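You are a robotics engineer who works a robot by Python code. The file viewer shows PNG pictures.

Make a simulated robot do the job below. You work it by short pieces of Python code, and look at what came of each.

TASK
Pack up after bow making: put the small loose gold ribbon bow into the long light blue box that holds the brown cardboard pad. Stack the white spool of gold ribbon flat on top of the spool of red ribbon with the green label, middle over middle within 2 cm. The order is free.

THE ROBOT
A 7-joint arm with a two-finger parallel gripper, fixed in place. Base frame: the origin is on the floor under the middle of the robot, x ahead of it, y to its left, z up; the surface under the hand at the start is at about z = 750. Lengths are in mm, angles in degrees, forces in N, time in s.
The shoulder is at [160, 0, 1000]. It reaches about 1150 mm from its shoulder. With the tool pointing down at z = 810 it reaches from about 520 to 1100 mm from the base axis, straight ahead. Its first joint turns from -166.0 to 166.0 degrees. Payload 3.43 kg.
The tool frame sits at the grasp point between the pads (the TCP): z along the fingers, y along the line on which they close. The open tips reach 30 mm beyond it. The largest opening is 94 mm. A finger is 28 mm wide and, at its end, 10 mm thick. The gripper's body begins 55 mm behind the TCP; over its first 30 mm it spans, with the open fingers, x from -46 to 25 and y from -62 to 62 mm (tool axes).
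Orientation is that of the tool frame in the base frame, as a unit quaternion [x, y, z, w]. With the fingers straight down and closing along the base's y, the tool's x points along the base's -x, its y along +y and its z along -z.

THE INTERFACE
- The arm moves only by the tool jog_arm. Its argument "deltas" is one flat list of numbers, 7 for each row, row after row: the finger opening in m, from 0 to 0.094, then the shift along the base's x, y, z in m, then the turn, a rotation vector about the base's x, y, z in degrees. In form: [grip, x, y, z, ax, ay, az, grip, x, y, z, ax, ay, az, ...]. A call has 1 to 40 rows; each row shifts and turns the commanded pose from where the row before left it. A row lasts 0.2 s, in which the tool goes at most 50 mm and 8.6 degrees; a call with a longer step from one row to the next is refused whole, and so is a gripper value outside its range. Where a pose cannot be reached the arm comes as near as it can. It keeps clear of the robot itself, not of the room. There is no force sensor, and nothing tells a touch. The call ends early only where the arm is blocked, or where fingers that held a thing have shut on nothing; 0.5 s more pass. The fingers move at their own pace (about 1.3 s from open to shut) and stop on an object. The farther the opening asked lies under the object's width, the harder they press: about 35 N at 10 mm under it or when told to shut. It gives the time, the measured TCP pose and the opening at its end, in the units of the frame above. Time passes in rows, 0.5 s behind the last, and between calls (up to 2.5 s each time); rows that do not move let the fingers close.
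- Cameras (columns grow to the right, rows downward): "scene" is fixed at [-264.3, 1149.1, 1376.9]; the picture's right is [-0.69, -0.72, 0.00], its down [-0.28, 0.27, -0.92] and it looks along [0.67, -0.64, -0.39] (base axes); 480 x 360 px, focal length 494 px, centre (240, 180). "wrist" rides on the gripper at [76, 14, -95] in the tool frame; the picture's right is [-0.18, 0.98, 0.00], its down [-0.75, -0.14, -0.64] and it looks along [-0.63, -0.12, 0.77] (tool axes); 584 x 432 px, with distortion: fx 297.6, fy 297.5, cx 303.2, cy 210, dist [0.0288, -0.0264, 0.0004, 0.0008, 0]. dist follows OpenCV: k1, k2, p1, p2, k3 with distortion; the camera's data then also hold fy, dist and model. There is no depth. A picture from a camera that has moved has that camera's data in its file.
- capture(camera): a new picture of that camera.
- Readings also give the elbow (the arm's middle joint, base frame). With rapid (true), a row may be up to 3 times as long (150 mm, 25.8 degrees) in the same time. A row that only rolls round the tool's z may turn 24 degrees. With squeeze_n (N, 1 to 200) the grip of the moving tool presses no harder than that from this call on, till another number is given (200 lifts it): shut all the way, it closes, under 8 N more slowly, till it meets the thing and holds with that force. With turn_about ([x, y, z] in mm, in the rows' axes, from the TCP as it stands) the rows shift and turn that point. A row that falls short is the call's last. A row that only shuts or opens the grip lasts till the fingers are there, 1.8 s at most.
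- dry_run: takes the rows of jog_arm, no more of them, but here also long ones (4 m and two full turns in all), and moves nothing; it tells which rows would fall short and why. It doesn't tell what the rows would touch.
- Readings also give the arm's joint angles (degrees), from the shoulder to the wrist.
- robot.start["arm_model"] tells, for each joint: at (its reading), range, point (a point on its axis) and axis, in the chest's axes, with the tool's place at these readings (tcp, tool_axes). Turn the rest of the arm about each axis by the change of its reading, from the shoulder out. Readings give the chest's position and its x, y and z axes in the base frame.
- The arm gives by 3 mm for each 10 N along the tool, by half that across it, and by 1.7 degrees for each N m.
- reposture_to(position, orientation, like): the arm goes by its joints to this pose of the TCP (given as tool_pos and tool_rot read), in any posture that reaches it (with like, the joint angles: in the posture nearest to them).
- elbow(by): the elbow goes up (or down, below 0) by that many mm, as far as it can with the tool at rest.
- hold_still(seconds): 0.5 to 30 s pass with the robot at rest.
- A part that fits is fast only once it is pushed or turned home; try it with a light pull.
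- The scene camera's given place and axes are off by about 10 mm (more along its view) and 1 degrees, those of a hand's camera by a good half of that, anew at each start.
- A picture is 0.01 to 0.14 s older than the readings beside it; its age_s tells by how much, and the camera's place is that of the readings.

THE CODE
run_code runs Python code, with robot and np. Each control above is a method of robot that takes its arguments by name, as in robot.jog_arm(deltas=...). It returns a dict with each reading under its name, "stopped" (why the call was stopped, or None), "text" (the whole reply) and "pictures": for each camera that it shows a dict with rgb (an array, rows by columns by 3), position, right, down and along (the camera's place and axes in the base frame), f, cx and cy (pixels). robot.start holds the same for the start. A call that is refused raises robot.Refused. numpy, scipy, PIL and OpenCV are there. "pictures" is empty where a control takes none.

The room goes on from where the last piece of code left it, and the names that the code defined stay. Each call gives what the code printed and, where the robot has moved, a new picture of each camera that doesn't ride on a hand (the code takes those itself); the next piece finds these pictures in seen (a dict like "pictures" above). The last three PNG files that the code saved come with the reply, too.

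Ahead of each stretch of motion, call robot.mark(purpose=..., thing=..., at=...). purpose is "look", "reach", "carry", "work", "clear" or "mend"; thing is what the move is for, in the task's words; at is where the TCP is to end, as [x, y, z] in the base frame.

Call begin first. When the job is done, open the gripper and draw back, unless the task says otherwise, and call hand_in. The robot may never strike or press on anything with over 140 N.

Request:
begin()

```text
The code runs in /workdir/runs/start0.
clock: 0.0
tool_pos: [536.5, 375.3, 1007.8]
tool_rot: [-0.001, 1.0, 0.0, 0.0]
width: 94.1
joint angles: [-44.9, 14.7, 0.0, 115.9, 0.0, 49.3, 44.9]
elbow: [281.0, 121.0, 1469.6]
chest position: [159.9, -0.8, 998.7]
chest axes: [[1.0, 0.0, -0.0005], [0.0, 1.0, 0.0], [0.0005, 0.0, 1.0]]
at 0 s; pictures: scene
```

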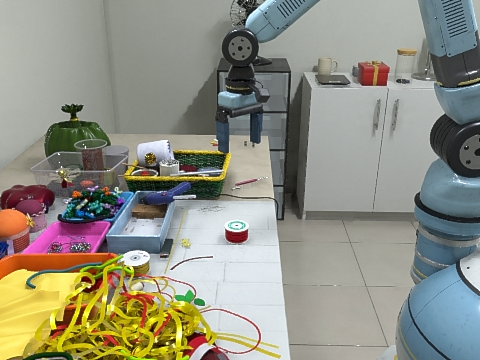

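```python
from PIL import Image
import cv2
print(robot.start.keys())
print(robot.start['arm_model'])
s=robot.capture(camera='scene'); w=robot.capture(camera='wrist')
print(s['text']); print(w['text'])
S0=s['pictures']['scene']; W0=w['pictures']['wrist']
for P in (S0,W0):
    print({k:v for k,v in P.items() if k!='rgb'})
Image.fromarray(S0['rgb']).resize((1440,1080),Image.LANCZOS).save('s0.png')
Image.fromarray(W0['rgb']).resize((1168,864),Image.LANCZOS).save('w0.png')
```

```text
dict_keys(['stopped', 'text', 'clock', 'tool_pos', 'tool_rot', 'width', 'joint angles', 'elbow', 'chest position', 'chest axes', 'pictures', 'arm_model'])
{'at': [-44.95, 14.74, -0.01, 115.95, 0.0, 49.31, 44.94], 'range': [[-164.0, 164.0], [-84.0, 118.0], [-147.0, 147.0], [2.0, 147.0], [-164.0, 164.0], [-115.0, 115.0], [-172.0, 172.0]], 'point': [[-0.4, 0.0, -158.5], [-0.5, 0.0, 1.5], [26.3, 26.8, 146.1], [118.3, 118.7, 472.5], [214.0, 214.2, 412.9], [375.4, 375.1, 217.1], [375.4, 375.1, 147.1]], 'axis': [[0.0005, 0.0, -1.0], [-0.7065, 0.7077, -0.0003], [0.1796, 0.1797, 0.9672], [-0.7063, 0.7079, -0.0004], [0.5371, 0.5356, -0.6517], [-0.7063, 0.7079, -0.0004], [0.0005, 0.0, -1.0]], 'slides': [False, False, False, False, False, False, False], 'tcp': [375.5, 375.1, 12.1], 'tool_axes': [[-1.0, 0.0, -0.0005], [0.0, 1.0, 0.0], [0.0005, 0.0, -1.0]]}
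taken
taken
{'position': array([-264.3, 1149.1, 1376.9]), 'right': array([-0.6892, -0.7246,  0.    ]), 'down': array([-0.2818,  0.268 , -0.9213]), 'along': array([ 0.6675, -0.635 , -0.3889]), 'f': 494.5, 'cx': 240.0, 'cy': 180.0, 'age_s': 0.085}
{'position': array([ 460.5,  388.7, 1102.4]), 'right': array([ 1.835e-01,  9.830e-01, -6.000e-04]), 'down': array([ 0.754 , -0.1403,  0.6418]), 'along': array([ 0.6308, -0.1182, -0.7669]), 'f': 297.6, 'cx': 303.2, 'cy': 210.0, 'fy': 297.5, 'dist': array([ 0.0288, -0.0264,  0.0004,  0.0008,  0.    ]), 'model': 'radial', 'age_s': 0.048}
at 0 s; pictures: s0.png, w0.png
```

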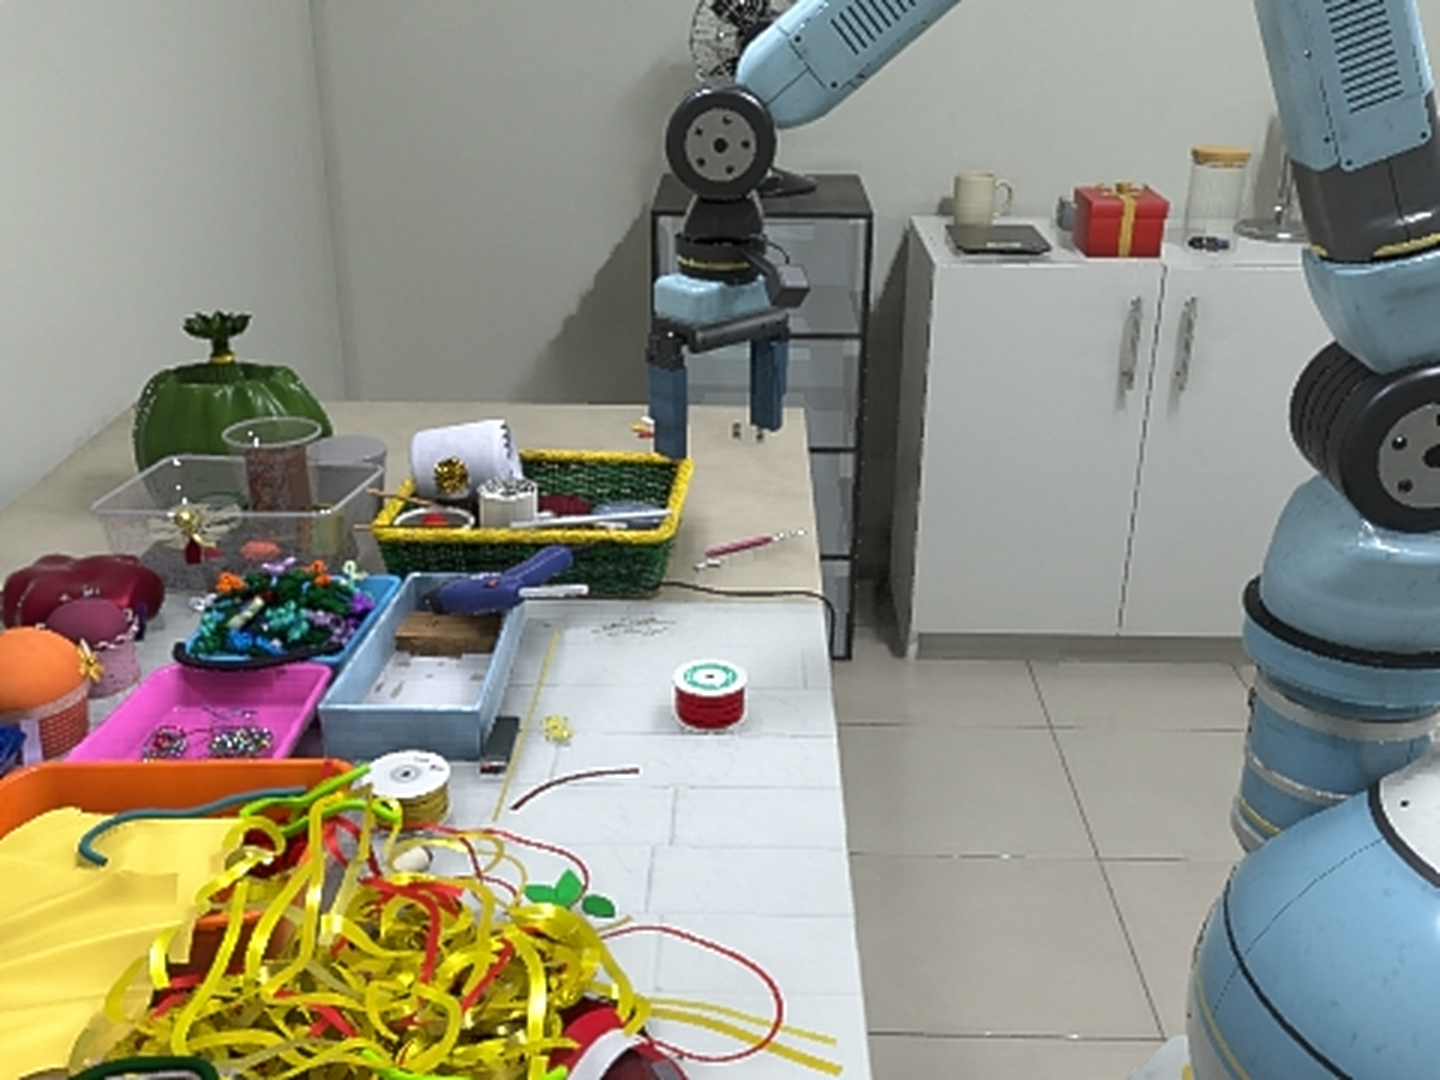

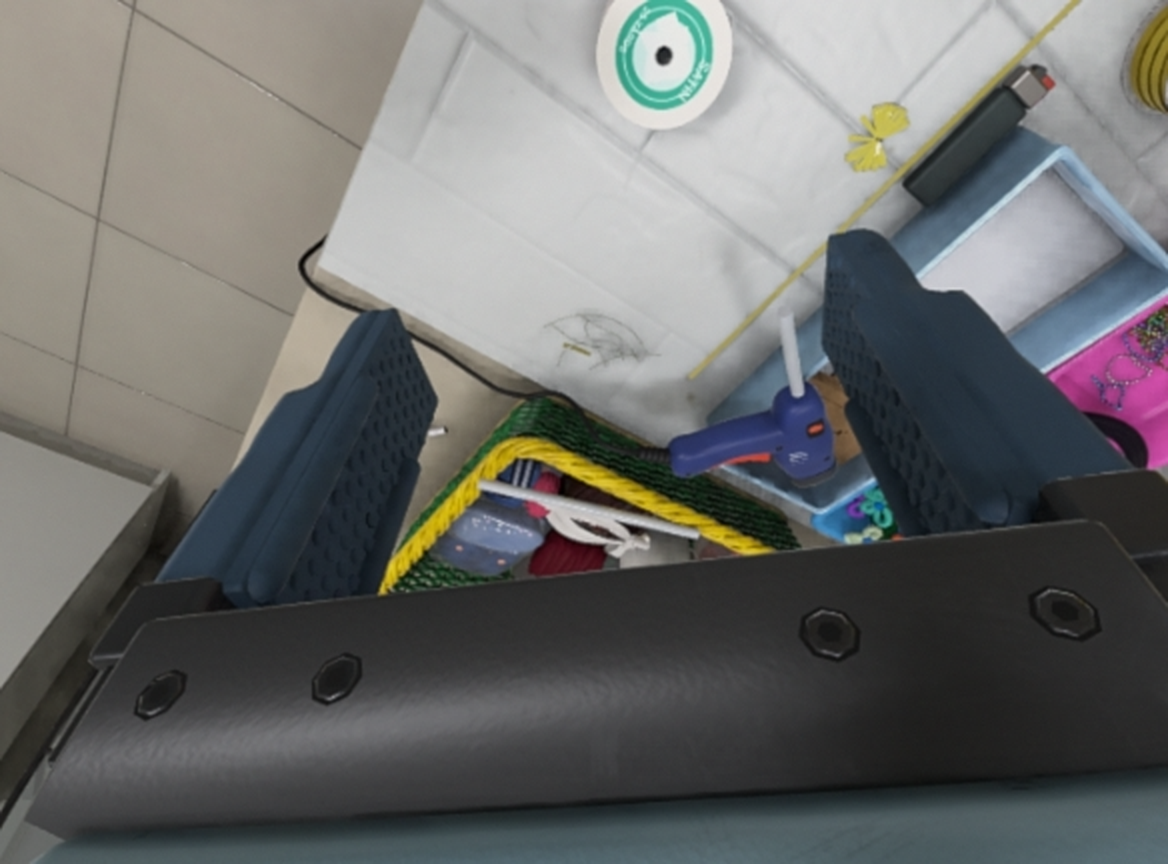

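```python
from scipy.spatial.transform import Rotation as R
def ray(P,u,v):
    if 'dist' in P:
        K=np.array([[P['f'],0,P['cx']],[0,P['fy'],P['cy']],[0,0,1]])
        x,y=cv2.undistortPoints(np.array([[[u,v]]],float),K,np.array(P['dist'],float))[0,0]
    else:
        x,y=(u-P['cx'])/P['f'],(v-P['cy'])/P['f']
    d=np.array(P['along'])+x*np.array(P['right'])+y*np.array(P['down'])
    return np.array(P['position'],float),d/np.linalg.norm(d)
def onz(P,u,v,z):
    o,d=ray(P,u,v); return o+d*(z-o[2])/d[2]
def proj(P,X):
    X=np.atleast_2d(X)-P['position']
    c=np.stack([X@P['right'],X@P['down'],X@P['along']],1)
    if 'dist' in P:
        K=np.array([[P['f'],0,P['cx']],[0,P['fy'],P['cy']],[0,0,1]])
        return cv2.projectPoints(c,np.zeros(3),np.zeros(3),K,np.array(P['dist'],float))[0][:,0]
    return np.stack([P['cx']+P['f']*c[:,0]/c[:,2],P['cy']+P['f']*c[:,1]/c[:,2]],1)
def tri(*obs):
    A=np.zeros((3,3));b=np.zeros(3);rs=[ray(*o) for o in obs]
    for o,d in rs:
        M=np.eye(3)-np.outer(d,d);A+=M;b+=M@o
    X=np.linalg.solve(A,b)
    return X,[round(float(np.linalg.norm(np.cross(X-o,d))),1) for o,d in rs]
def crop(P,x0,y0,x1,y1,k,name,grid=10):
    im=Image.fromarray(P['rgb']).crop((x0,y0,x1,y1)).resize(((x1-x0)*k,(y1-y0)*k),Image.BICUBIC)
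    a=np.array(im)
    for x in range((x0//grid+1)*grid,x1,grid):
        X=int((x-x0+.5)*k); cv2.line(a,(X,0),(X,8),(255,0,0),1); cv2.putText(a,str(x),(X-12,20),0,.4,(255,0,0),1)
    for y in range((y0//grid+1)*grid,y1,grid):
        Y=int((y-y0+.5)*k); cv2.line(a,(0,Y),(8,Y),(255,0,0),1); cv2.putText(a,str(y),(10,Y+4),0,.4,(255,0,0),1)
    Image.fromarray(a).save(name)
crop(S0,95,180,265,300,8,'a.png')
crop(W0,280,0,584,260,4,'b.png',20)
print(tri((S0,236.3,225.3),(W0,331.5,27.3)))
print(tri((S0,185.3,242.6),(W0,439,69.5)))
print(onz(S0,135.5,257.5,790), onz(S0,185.3,242.6,755), onz(W0,439,69.5,755))
```

```text
(array([515.26331171, 409.48667284, 801.15063227]), [7.7, 7.7])
(array([581.27214703, 518.26144853, 765.40950732]), [8.2, 8.2])
[581.98361524 665.00861721 790.        ] [606.75582171 508.26656789 755.        ] [577.71714146 516.31003122 755.        ]
at 0 s; pictures: a.png, b.png
```

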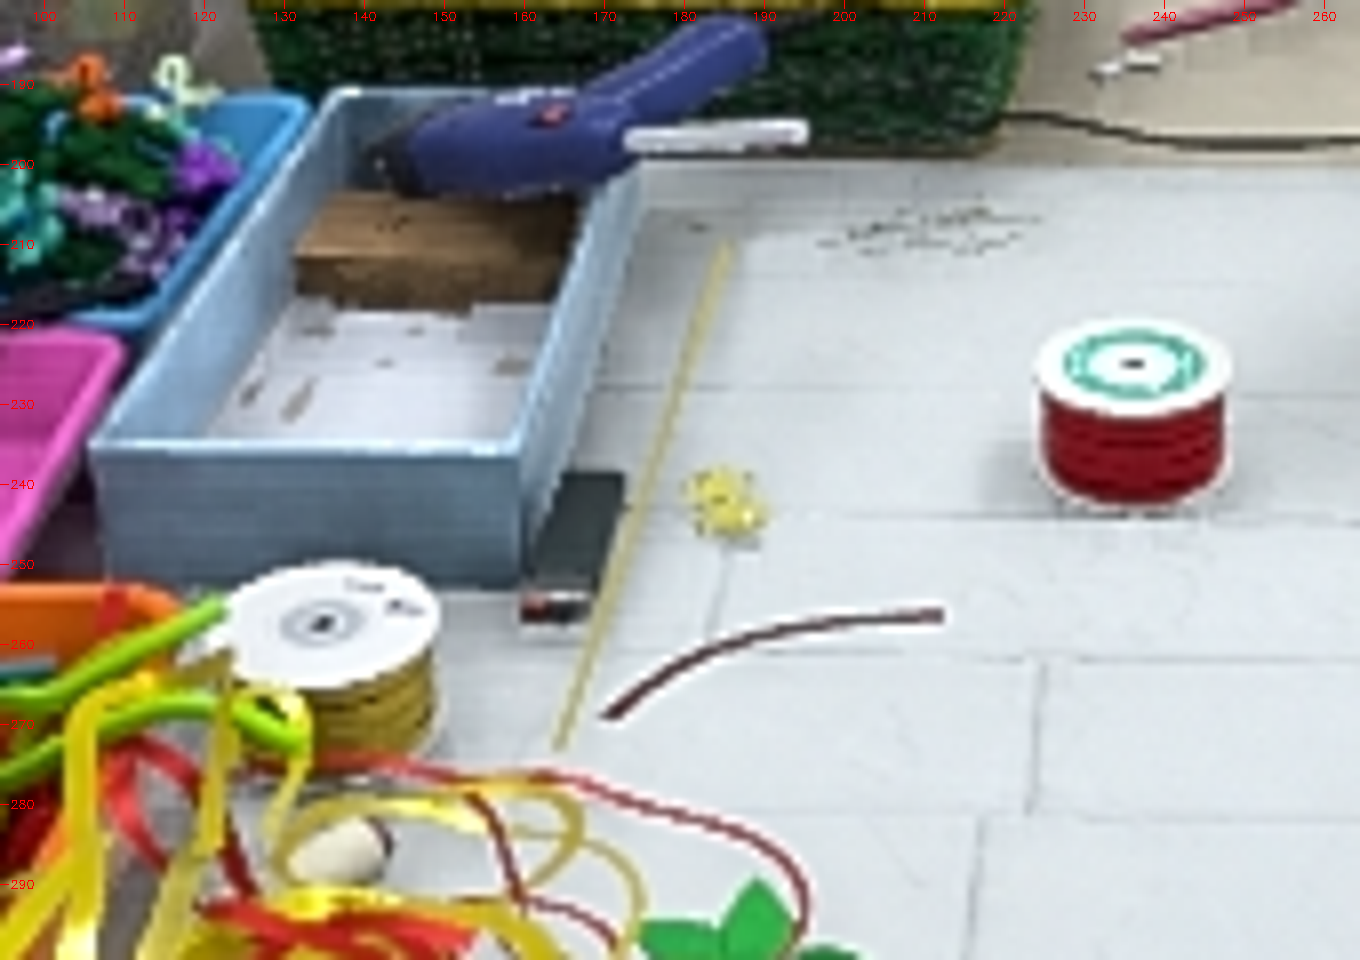

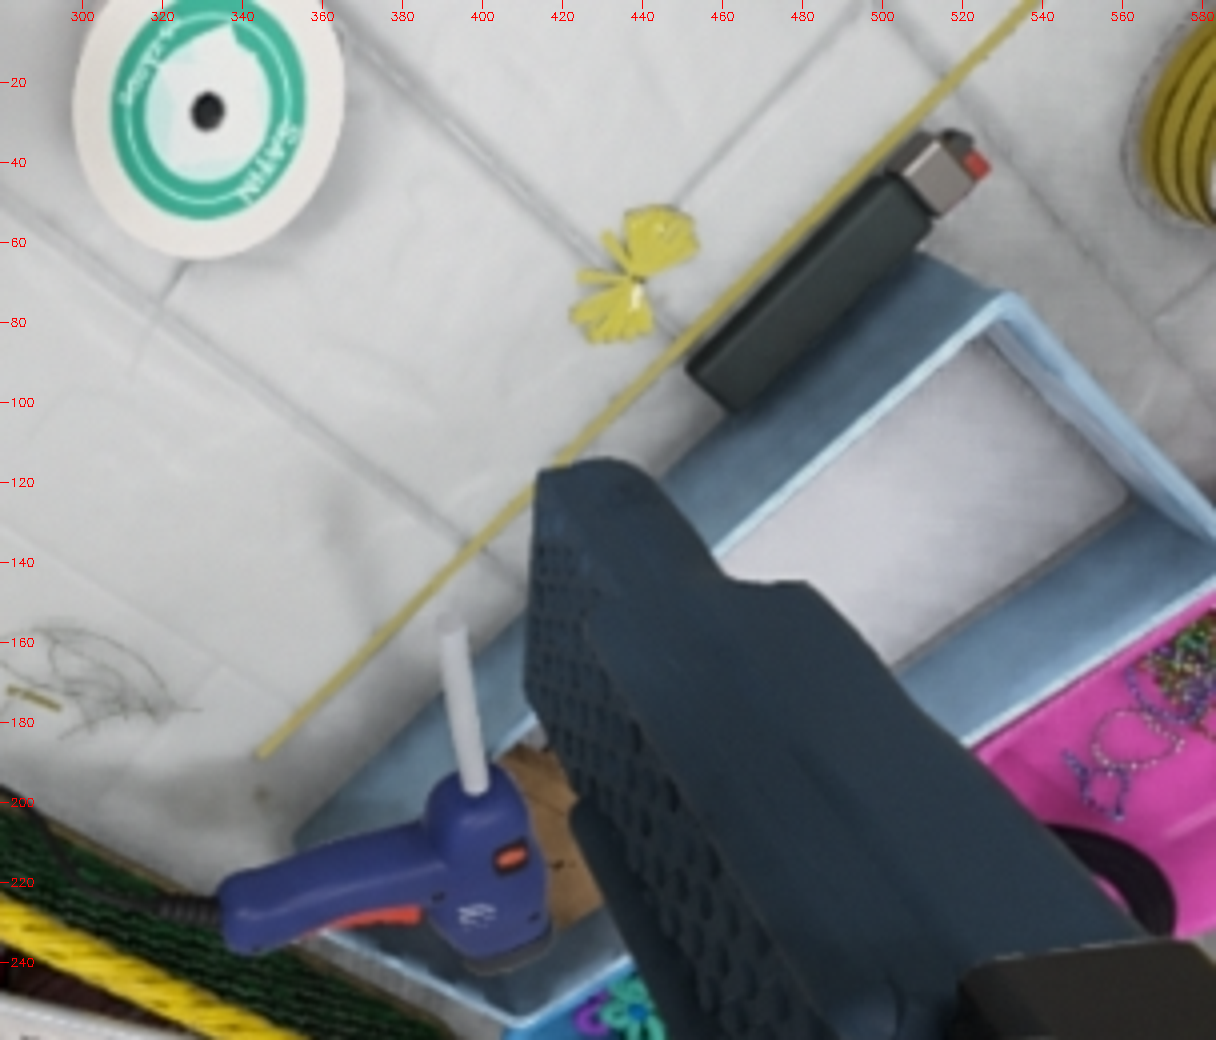

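```python
pairs={'red':((236.0,224.9),(331.3,27.3)),'bow':((184.8,242.3),(439,69.3)),'stick':((185.3,209.5),(344.3,188.5)),
'boxA':((159,235.3),(531,73.5)),'boxC':((136.5,191),(409.5,255.5)),'glue':((195,195.8),(392.3,154.5)),'sw':((163.5,193.5),(407.2,213.8)),
'lighter':((161,255.5),(523.8,40.5)),'paper':((273.5,201),(159,133)),'spot':((181.7,207.8),(345,198.5))}
for k,(a,b) in pairs.items():
    X,e=tri((S0,*a),(W0,*b)); print(k,X.round(1),e, onz(W0,*b,750).round(1))
def ortho(P,z,x0,x1,y0,y1,k,name=None,step=20):
    # picture: up = +x, left = +y
    xs=np.arange(x1,x0,-1/k); ys=np.arange(y1,y0,-1/k)
    XX,YY=np.meshgrid(xs,ys,indexing='ij')
    X=np.stack([XX.ravel(),YY.ravel(),np.full(XX.size,z)],1)-P['position']
    c=np.stack([X@P['right'],X@P['down'],X@P['along']],1)
    x=c[:,0]/c[:,2];y=c[:,1]/c[:,2]
    if 'dist' in P:
        k1,k2,p1,p2,_=P['dist'];r2=np.minimum(x*x+y*y,2.2);f=1+k1*r2+k2*r2*r2
        x,y=x*f+2*p1*x*y+p2*(r2+2*x*x),y*f+p1*(r2+2*y*y)+2*p2*x*y
    u=(P['cx']+P['f']*x).reshape(XX.shape).astype('f');v=(P['cy']+P.get('fy',P['f'])*y).reshape(XX.shape).astype('f')
    a=cv2.remap(P['rgb'],u,v,cv2.INTER_CUBIC)
    for x in range((x0//step+1)*step,x1,step):
        Y=int((x1-x)*k);cv2.line(a,(0,Y),(8,Y),(255,0,0),1);cv2.putText(a,'x%d'%x,(10,Y+4),0,.4,(255,0,0),1)
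        for y in range((y0//step+1)*step,y1,step):
            cv2.circle(a,(int((y1-y)*k),Y),1,(255,0,0),-1)
    for y in range((y0//step+1)*step,y1,step):
        X=int((y1-y)*k);cv2.line(a,(X,0),(X,8),(255,0,0),1);cv2.putText(a,'y%d'%y,(X-15,20),0,.4,(255,0,0),1)
    if name: Image.fromarray(a).save(name)
    return a
ortho(W0,752,470,800,350,720,3,'a.png');
crop(S0,190,60,290,170,8,'b.png')
```

```text
red [515.5 409.6 802.1] [8.3, 8.3] [517.7 406.7 750. ]
bow [581.6 518.6 765.9] [9.0, 9.0] [579.2 518.1 750. ]
stick [723.2 405.9 763.4] [11.1, 11.1] [721.2 400.6 750. ]
boxA [586.9 588.2 808.5] [9.0, 9.0] [602.3 618.8 750. ]
boxC [838.8 488.3 804.2] [11.4, 11.4] [887.3 499.2 750. ]
glue [622.6 450.6 854. ] [9.1, 9.1] [677.3 468.6 750. ]
sw [726.  474.4 830.9] [10.8, 10.8] [787.5 491.9 750. ]
lighter [568.2 598.6 767.8] [8.9, 8.9] [566.  602.1 750. ]
paper [585.9 200.1 777.3] [6.6, 6.6] [592.1 178.4 750. ]
spot [742.4 404.7 761.5] [10.5, 10.5] [739.7 399.9 750. ]
at 0 s; pictures: a.png, b.png
```

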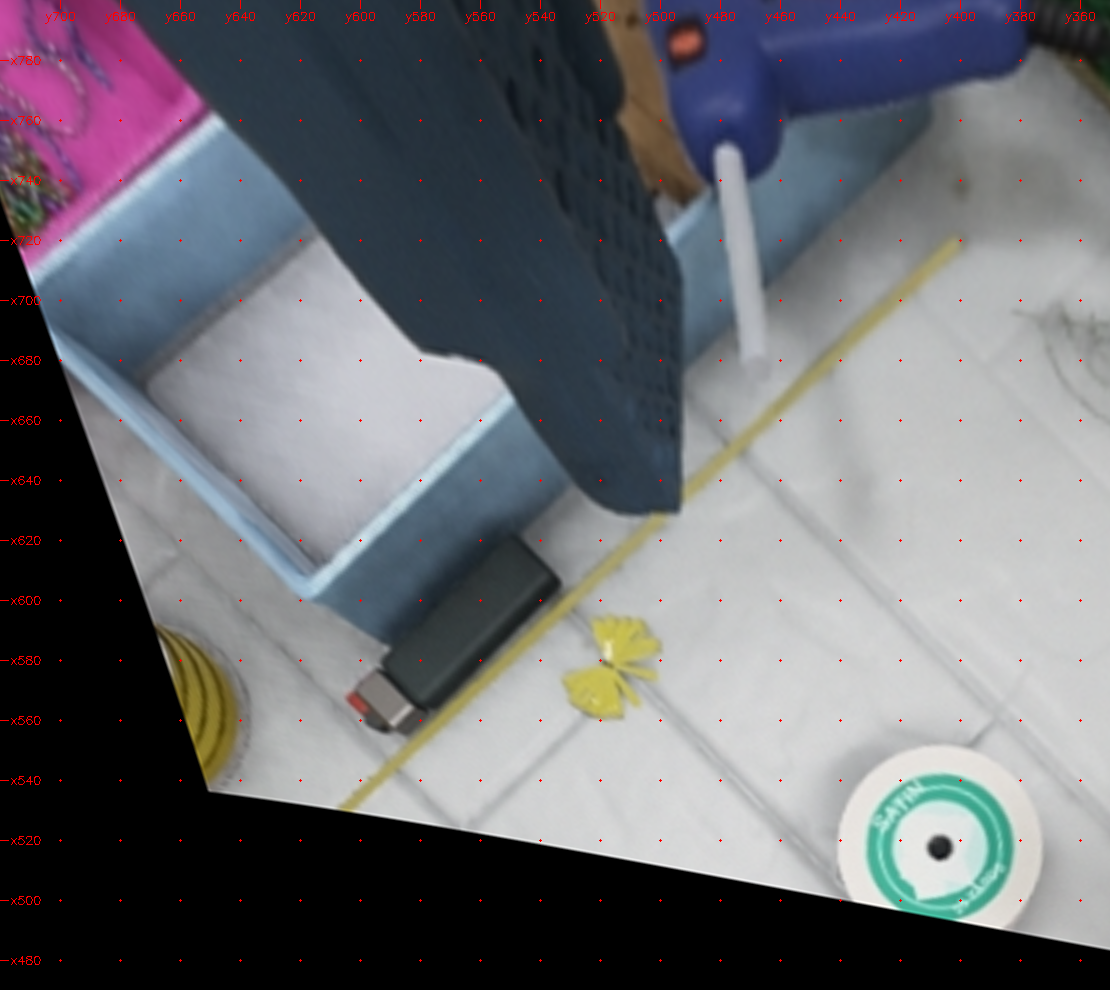

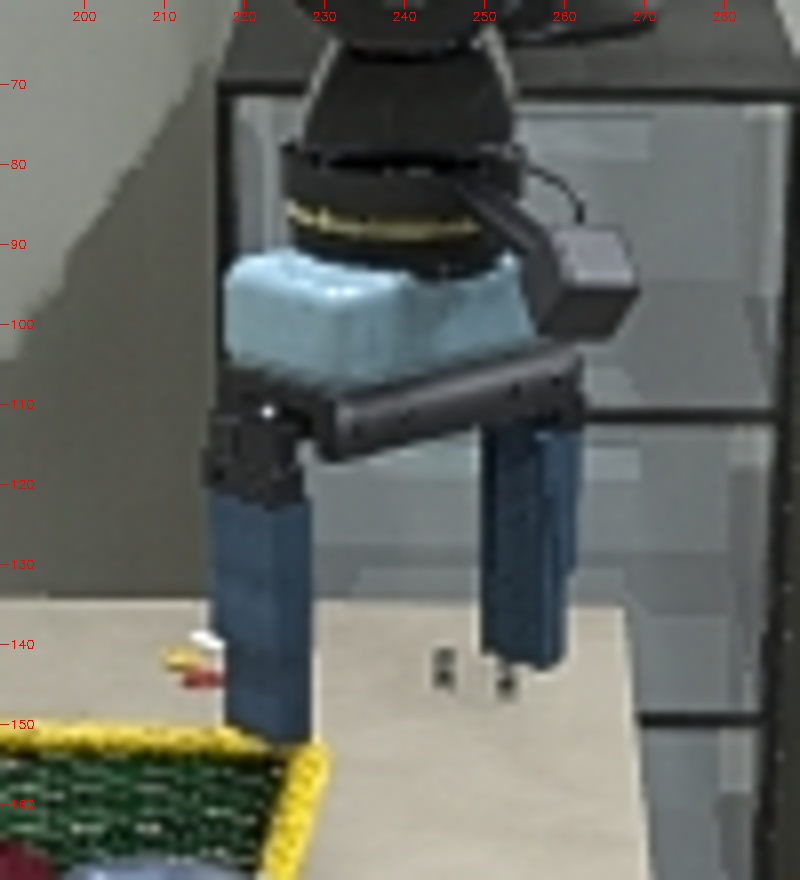

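```python
st=robot.start
def toolpts(r,pts): return np.array(r['tool_pos'])+R.from_quat(r['tool_rot']).apply(pts)
def tips(w): return np.array([[x,s*(w/2+t),30] for s in(1,-1) for x,t in((14,0),(14,10),(-14,10),(-14,0))],float)
def overlay(P,box,k,name,polys=(),pts=(),grid=10):
    x0,y0,x1,y1=box; crop(P,x0,y0,x1,y1,k,name,grid); a=np.array(Image.open(name))
    for pl in polys:
        p=((proj(P,pl)-[x0,y0]+.5)*k).astype(np.int32); cv2.polylines(a,[p],True,(255,0,255),1)
    for q in pts:
        p=((proj(P,q)[0]-[x0,y0]+.5)*k).astype(int); cv2.drawMarker(a,(int(p[0]),int(p[1])),(255,0,0),0,12,1)
    Image.fromarray(a).save(name)
T=toolpts(st,tips(94))
print(proj(S0,T).round(1)); print(proj(W0,T).round(1))
overlay(S0,(190,80,290,170),10,'a.png',[T[:4],T[4:]])
overlay(W0,(140,90,500,270),4,'b.png',[T[:4],T[4:]],grid=20)
```

```text
[[233.3 158.9]
 [230.1 159.9]
 [222.  156.9]
 [225.1 155.9]
 [261.6 149.5]
 [264.4 148.6]
 [256.3 145.9]
 [253.4 146.8]]
[[405.  123. ]
 [428.8 118.9]
 [424.1 172.8]
 [403.2 176. ]
 [202.4 158.1]
 [182.6 161.5]
 [205.7 206. ]
 [223.4 203.3]]
at 0 s; pictures: a.png, b.png
```

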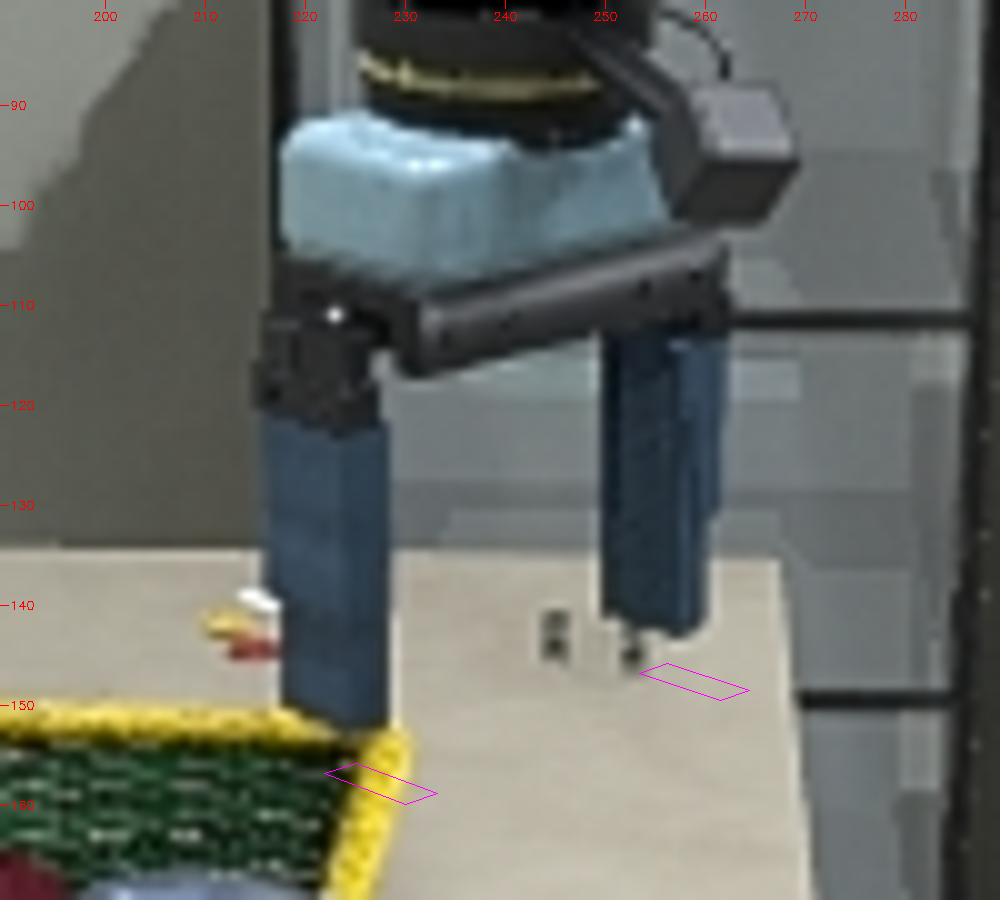

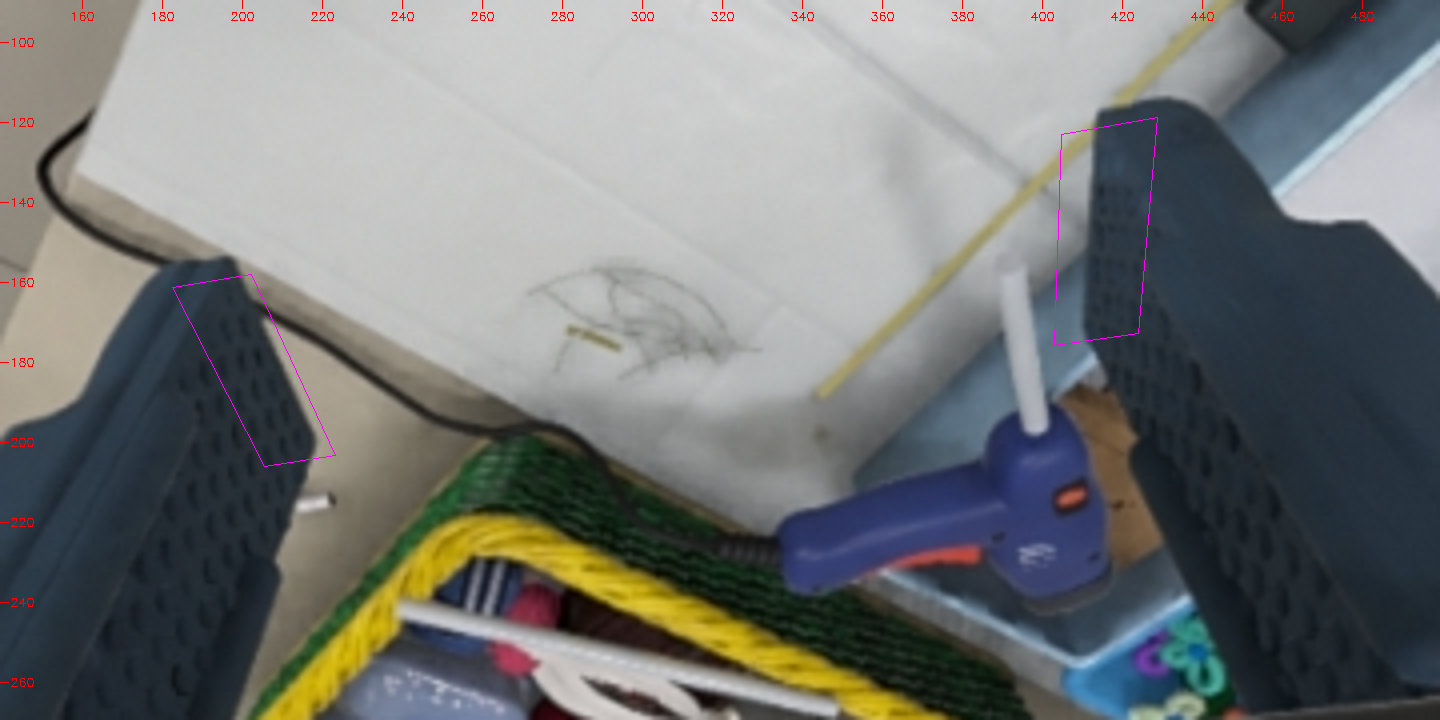

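```python
from scipy.interpolate import CubicSpline, PchipInterpolator
from scipy.spatial.transform import Slerp
R0=R.from_quat([0,1,0,0])
def rot(yaw): return R.from_euler('z',yaw,degrees=True)*R0
cur=dict(st); cmd={'p':np.array(st['tool_pos'],float),'R':R.from_quat(st['tool_rot']),'g':94.0}
def plan(wps,Rt=None,g=None,v=170,wmax=36,gspan=(0,.8),rspan=(0,1),nmin=2):
    pts=np.vstack([cmd['p']]+[np.array(w,float) for w in wps])
    d=np.r_[0,np.cumsum(np.maximum(np.linalg.norm(np.diff(pts,axis=0),axis=1),1e-3))]
    f=PchipInterpolator(d,pts); ss=np.linspace(0,d[-1],400); Q=f(ss)
    L=np.r_[0,np.cumsum(np.linalg.norm(np.diff(Q,axis=0),axis=1)+1e-9)]
    Rt=cmd['R'] if Rt is None else Rt; g=cmd['g'] if g is None else g
    rv=(Rt*cmd['R'].inv()).as_rotvec(degrees=True)
    n=int(max(nmin,np.ceil(L[-1]*1.35/(v*.2)),np.ceil(np.linalg.norm(rv)*1.35/(wmax*.2)/(rspan[1]-rspan[0]))))
    t=(np.arange(n)+.5)/n; sp=np.minimum(1,np.minimum(t,1-t)/.25); s=np.r_[0,np.cumsum(sp)]/sp.sum()
    P=f(np.interp(s*L[-1],L,ss)); a=np.clip((s-rspan[0])/(rspan[1]-rspan[0]),0,1)
    rows=[]
    for i in range(n):
        gi=g if s[i+1]>=gspan[0] else cmd['g']
        rows.append([gi/1000,*((P[i+1]-P[i])/1000),*(rv*(a[i+1]-a[i]))])
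    return np.array(rows),P[-1],Rt,g
def show(r): print({k:r[k] for k in('stopped','clock','tool_pos','tool_rot','width','joint angles')})
def go(wps,Rt=None,g=None,squeeze=None,**kw):
    global cur
    rows,p,Rt,g=plan(wps,Rt,g,**kw)
    ex={} if squeeze is None else {'squeeze_n':squeeze}
    cur=robot.jog_arm(deltas=[float(x) for x in rows.ravel()],**ex)
    cmd.update(p=p,R=Rt,g=g); show(cur); print('rows',len(rows),'err',(np.array(cur['tool_pos'])-p).round(1))
    return cur
views=[(W0,S0,dict(st))]
def snap():
    W=robot.capture(camera='wrist')['pictures']['wrist']; S=robot.capture(camera='scene')['pictures']['scene']
    views.append((W,S,dict(cur)))
    Image.fromarray(W['rgb']).resize((1168,864),Image.LANCZOS).save('w.png'); return W,S
robot.mark(purpose='reach',thing='small loose gold ribbon bow',at=[577,515,782])
go([[574,515,930]],rot(-32),38)
W1,S1=snap()
```

```text
{'stopped': None, 'clock': 1.9, 'tool_pos': [573.7, 512.0, 933.5], 'tool_rot': [0.276, 0.961, -0.001, -0.001], 'width': 38.5, 'joint angles': [-54.8, 32.0, -5.1, 99.6, 3.7, 48.7, 80.0]}
rows 7 err [-0.3 -3.   3.5]
at 2 s; pictures: scene, w.png
```

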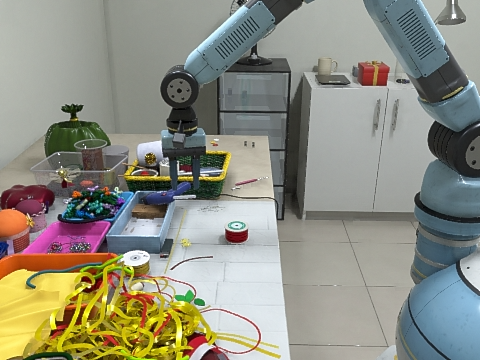

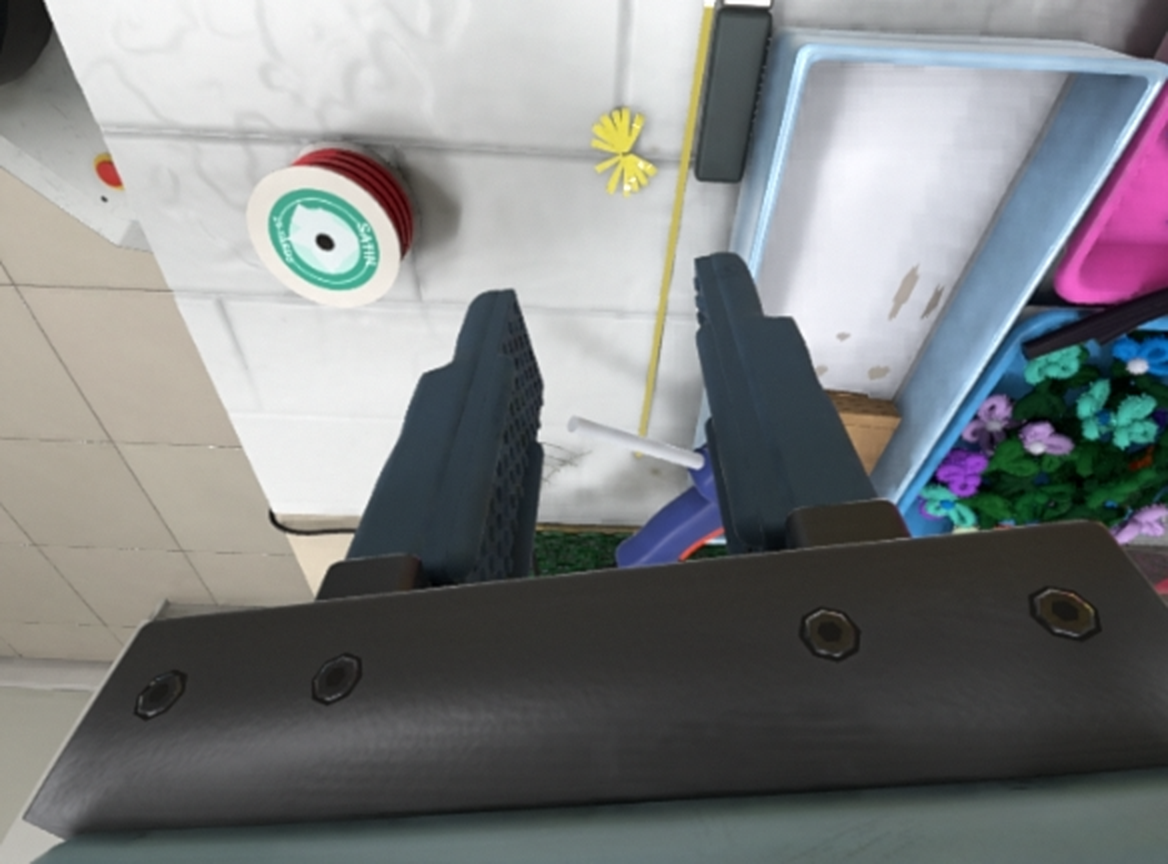

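```python
print({k:v for k,v in W1.items() if k!='rgb'})
print(toolpts(cur,[76,14,-95]), toolpts(st,[76,14,-95]), W0['position'])
r=robot.capture(camera='wrist'); print(r.keys(), r['pictures']['wrist']['position'])
crop(W1,110,0,400,280,4,'a.png',20)
crop(W1,330,0,584,280,4,'b.png',20)
T=toolpts(cur,tips(38.5))
overlay(S1,(150,110,250,210),10,'c.png',[T[:4],T[4:]])
```

```text
{'position': array([ 516.5,  564.8, 1026.3]), 'right': array([ 0.6771,  0.7358, -0.0009]), 'down': array([ 0.5646, -0.5188,  0.642 ]), 'along': array([ 0.4719, -0.4352, -0.7668]), 'f': 297.6, 'cx': 303.2, 'cy': 210.0, 'fy': 297.5, 'dist': array([ 0.0288, -0.0264,  0.0004,  0.0008,  0.    ]), 'model': 'radial', 'age_s': 0.049}
[ 516.94630714  564.32475375 1028.56912481] [ 460.47215203  389.14797215 1102.8       ] [ 460.5  388.7 1102.4]
dict_keys(['stopped', 'text', 'taken', 'pictures']) [ 516.5  564.8 1026.3]
at 2 s; pictures: a.png, b.png, c.png
```

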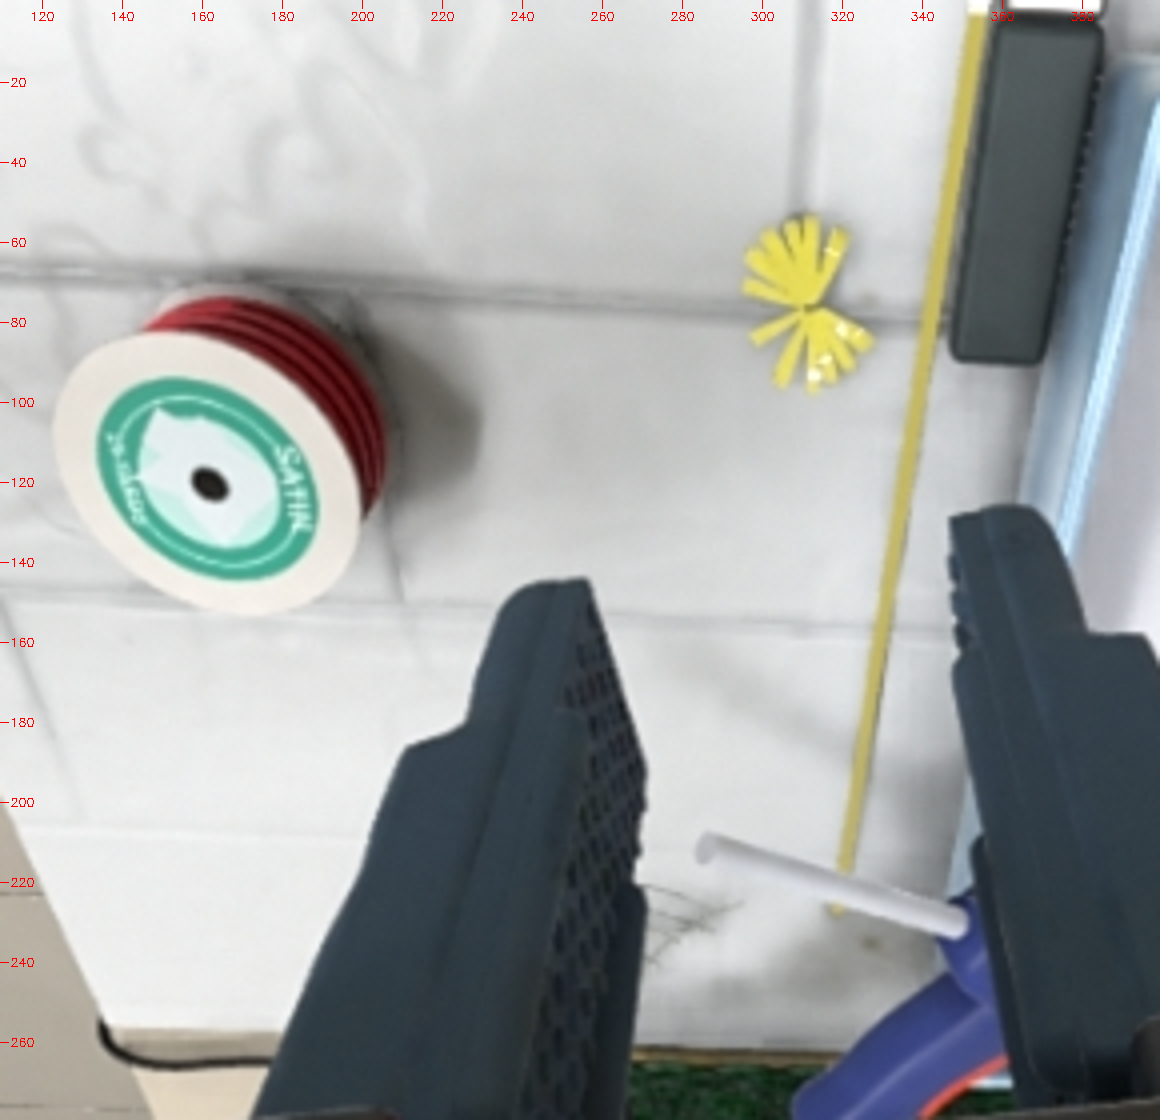

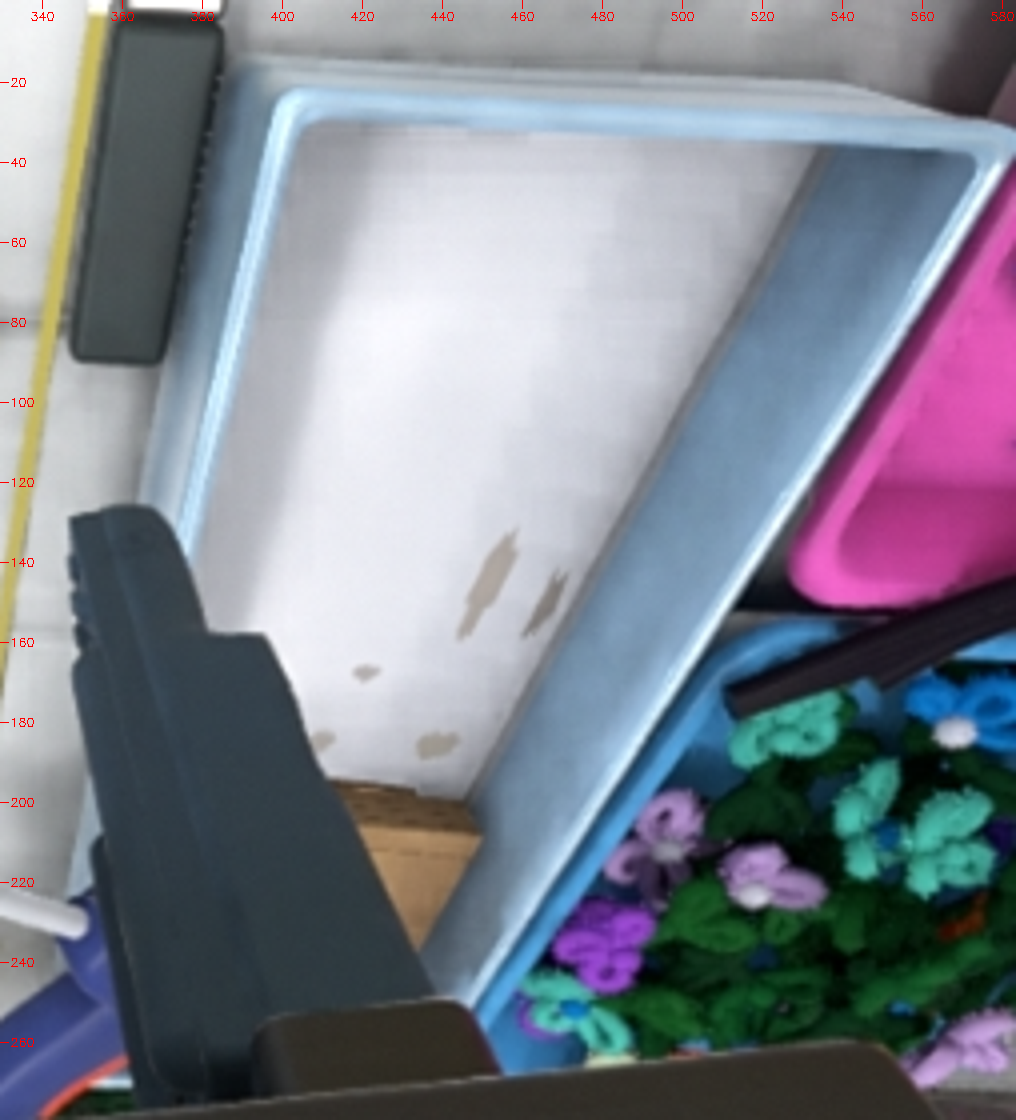

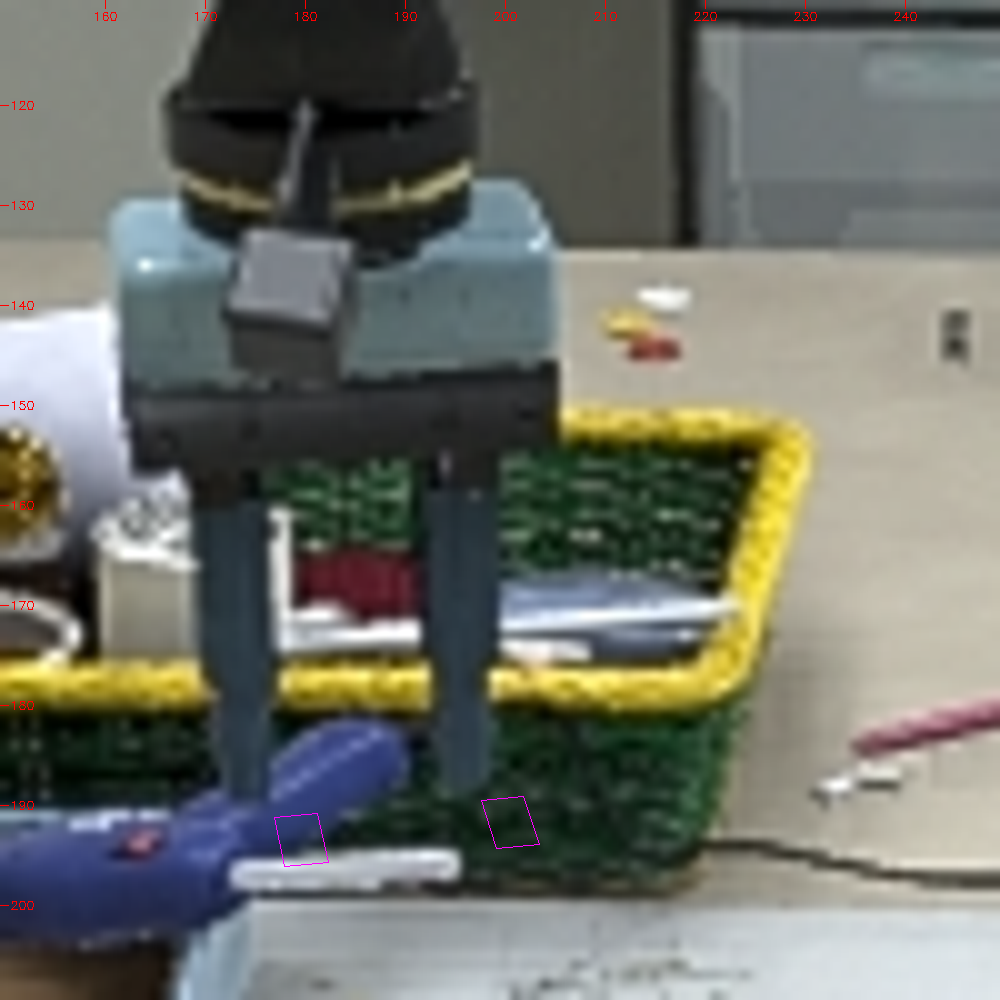

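```python
from scipy.optimize import least_squares
def Rm(P):
    M=np.stack([P['right'],P['down'],P['along']],1);U,_,V=np.linalg.svd(M);return U@V
# nominal camera in tool frame
Rtc=R.from_quat(st['tool_rot']).inv().as_matrix()@Rm(W0); print(Rtc.T.round(3))
Rtc1=R.from_quat(cur['tool_rot']).inv().as_matrix()@Rm(W1); print(Rtc1.T.round(3))
Rtc=R.from_matrix([Rtc,Rtc1]).mean().as_matrix(); ptc=np.array([76,13.8,-94.8])
def toolpose(W):
    Rt=Rm(W)@Rtc.T; return W['position']-Rt@ptc,Rt
def adj(P,x):
    M=Rm(P); Q=dict(P); Q['position']=P['position']+M@x[:3]; M=M@R.from_rotvec(x[3:6],degrees=True).as_matrix()
    Q['right'],Q['down'],Q['along']=M.T; return Q
obs={k:{'S':a,0:b} for k,(a,b) in pairs.items()}
for k,p in {'red':(161.8,120.3),'bow':(310.7,76.2),'stick':(318.3,227.8),'spot':(327.3,235.2),'boxA':(402,24.5),'glue':(285.5,211.3),'paper':(137.5,256.5)}.items(): obs[k][1]=p
obs['st1']={1:(452,145),'S':(131.8,229.3)};obs['st2']={1:(421,167.5),'S':(142.7,224.8)};obs['st3']={1:(438.5,185.7),'S':(134,220.6)};obs['st4']={1:(466,150),'S':(125.8,228.5)}
obs['boxB']={1:(581,34),'S':(106.5,234.8)}
fing=[(94.1,-1,14,(197.5,153.7)),(94.1,-1,-14,(218.3,199.5)),(94.1,1,14,(413.7,117.3)),(94.1,1,-14,(410.7,171.5)),(38.3,-1,14,(256,144)),(38.3,-1,-14,(271,193)),(38.3,1,14,(347,128.8))]
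sfing=[(0,[14,52,30],(227,152.7)),(0,[14,-52,30],(258.5,142.8)),(1,[14,-24.5,30],(195.8,189.0)),(1,[14,24.5,30],(174.3,190.6))]
def BA(verbose=True):
    global xw,xs,PT,Wc,Sc,xv
    keys=list(obs); nv=len(views)
    cam0=lambda c: S0 if c=='S' else views[c][0]
    X0=np.array([tri(*[(cam0(c),*p) for c,p in obs[k].items()])[0] for k in keys])
    def res(z):
        xw,xs,fz=z[:6],z[6:12],z[12:15]; xv=z[15:15+6*nv].reshape(nv,6); X=z[15+6*nv:].reshape(-1,3)
        C={i:adj(views[i][0],xw+xv[i]) for i in range(nv)}; C['S']=adj(S0,xs)
        r=[xw/[4,4,6,.5,.5,.5],xs/[8,8,15,.8,.8,.8],fz/[1,1,1],(xv/[.6,.6,.6,.08,.08,.08]).ravel()]
        for k,x in zip(keys,X):
            for c,p in obs[k].items(): r.append((proj(C[c],x)[0]-p)/(.6 if c=='S' else .9))
        p0,Rt=toolpose(W0); C0=adj(W0,xw)
        for w,s,x,p in fing:
            r.append((proj(C0,p0+Rt@[x+np.sign(x)*fz[0],s*(w/2+fz[1]),30+fz[2]])[0]-p)/1.2)
        for i,q,p in sfing:
            p0,Rt=toolpose(views[i][0]); r.append((proj(C['S'],p0+Rt@q)[0]-p)/.8)
        return np.concatenate(r)
    sol=least_squares(res,np.r_[np.zeros(15+6*nv),X0.ravel()],loss='soft_l1',f_scale=2)
    z=sol.x; xw,xs=z[:6],z[6:12]; xv=z[15:15+6*nv].reshape(nv,6); sd=np.sqrt(np.diag(np.linalg.inv(sol.jac.T@sol.jac)))
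    PT=dict(zip(keys,z[15+6*nv:].reshape(-1,3))); Wc=[adj(views[i][0],xw+xv[i]) for i in range(nv)]; Sc=adj(S0,xs)
    print('cost',sol.cost,'xw',xw.round(2),'xs',xs.round(2),'fz',z[12:15].round(2))
    for k,s in zip(keys,sd[15+6*nv:].reshape(-1,3)):
        print(k,PT[k].round(1),s.round(1),[round(float(np.linalg.norm(proj(Sc if c=='S' else Wc[c],PT[k])[0]-p)),1) for c,p in obs[k].items()])
BA()
print(toolpose(W1)[0],toolpose(W0)[0])
a=ortho(Wc[1],754,540,620,480,570,8,step=10); b=ortho(Wc[0],754,540,620,480,570,8,step=10)
Image.fromarray(np.hstack([a,b])).save('a.png')
```

```text
[[-0.185  0.983  0.001]
 [-0.754 -0.142 -0.642]
 [-0.631 -0.119  0.767]]
[[-0.183  0.983 -0.002]
 [-0.753 -0.142 -0.643]
 [-0.632 -0.117  0.766]]
cost 5.771479978225103 xw [-1.55  1.19  5.4  -0.02  0.27 -0.21] xs [ 3.04  2.66  3.91 -0.6   0.41 -0.11] fz [-0.36  1.15 -0.21]
red [515.7 403.6 783.5] [1.2 1.2 1.9] [0.3, 0.3, 0.4]
bow [580.  514.2 753.1] [1.3 1.3 2.4] [0.5, 0.6, 0.7]
stick [723.7 400.4 748.8] [2.4 1.8 3. ] [0.2, 0.1, 0.2]
boxA [585.6 585.5 797. ] [1.3 1.2 2.3] [0.5, 0.6, 0.6]
boxC [832.8 484.4 795.3] [3.6 1.8 3.4] [0.2, 0.2]
glue [623.1 446.2 840.8] [1.3 1.1 1.8] [0.5, 0.2, 0.2]
sw [723.2 470.1 820.3] [2.5 1.4 2.7] [0.2, 0.2]
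lighter [566.2 595.5 756. ] [1.5 1.6 2.5] [0.0, 0.0]
paper [598.1 176.3 744.9] [2.  2.8 3.2] [0.1, 0.1, 0.2]
spot [742.6 399.5 747.4] [2.6 1.9 3.2] [0.2, 0.4, 0.2]
st1 [722.7 574.5 753.6] [2.8 1.5 3.6] [0.1, 0.1]
st2 [727.2 539.1 751.7] [3.1 1.6 3.8] [0.2, 0.2]
st3 [762.5 542.  750.9] [3.7 1.7 4. ] [0.1, 0.1]
st4 [738.2 582.4 752.7] [3.  1.5 3.6] [0.0, 0.1]
boxB [669.6 671.8 797.5] [1.9 1.7 2.8] [0.1, 0.2]
[573.52801382 512.74927201 931.47380449] [ 536.44081892  374.87466677 1007.55627494]
at 2 s; pictures: a.png
```

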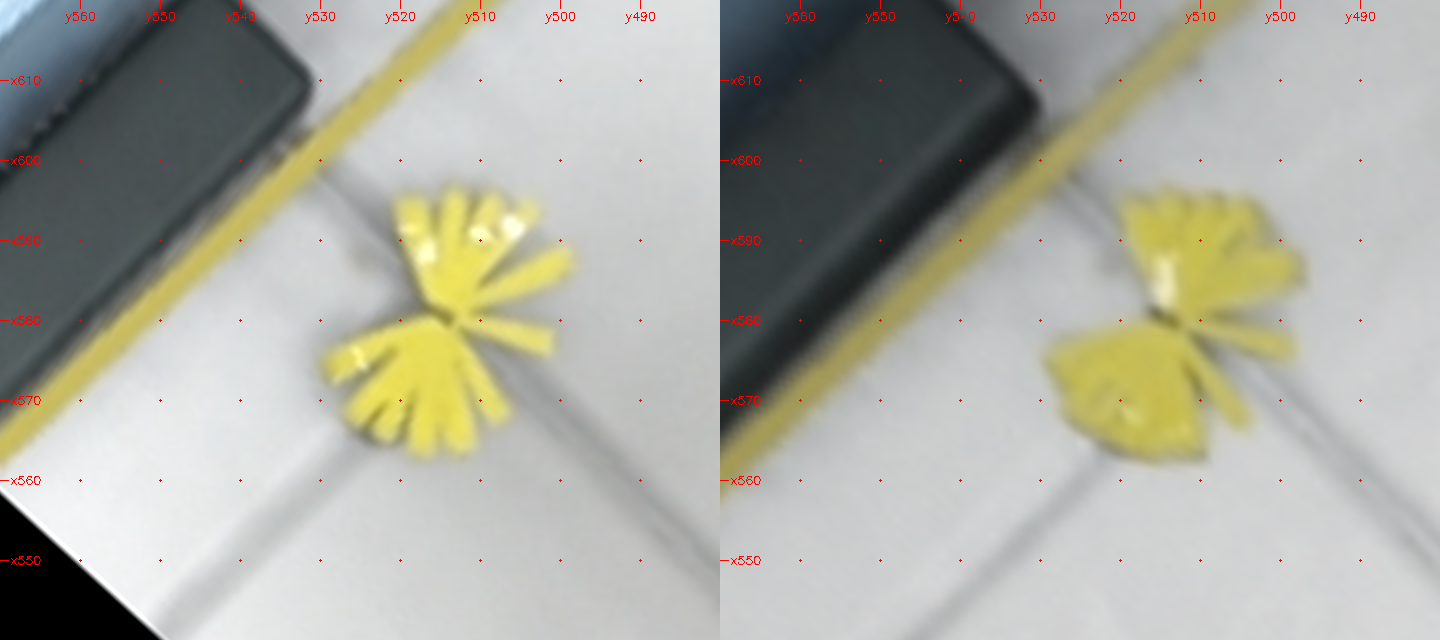

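```python
robot.mark(purpose='reach',thing='small loose gold ribbon bow',at=[579,513,781])
go([[579,513.5,805]],rot(-36),34,v=140)
W2,S2=snap()
print(toolpose(W2)[0])
crop(W2,200,40,440,260,5,'a.png',20)
T=toolpts({'tool_pos':toolpose(W2)[0],'tool_rot':cur['tool_rot']},tips(cur['width']))
overlay(adj(S2,xs),(140,170,240,270),10,'c.png',[T[:4],T[4:]])
```

```text
{'stopped': None, 'clock': 4.3, 'tool_pos': [577.9, 512.8, 808.1], 'tool_rot': [0.309, 0.951, -0.001, -0.002], 'width': 34.6, 'joint angles': [-54.5, 41.9, -5.1, 101.6, 5.9, 36.9, 82.0]}
rows 7 err [-1.1 -0.7  3.1]
[578.48436576 513.46110389 806.23091652]
at 4 s; pictures: scene, w.png, a.png, c.png
```

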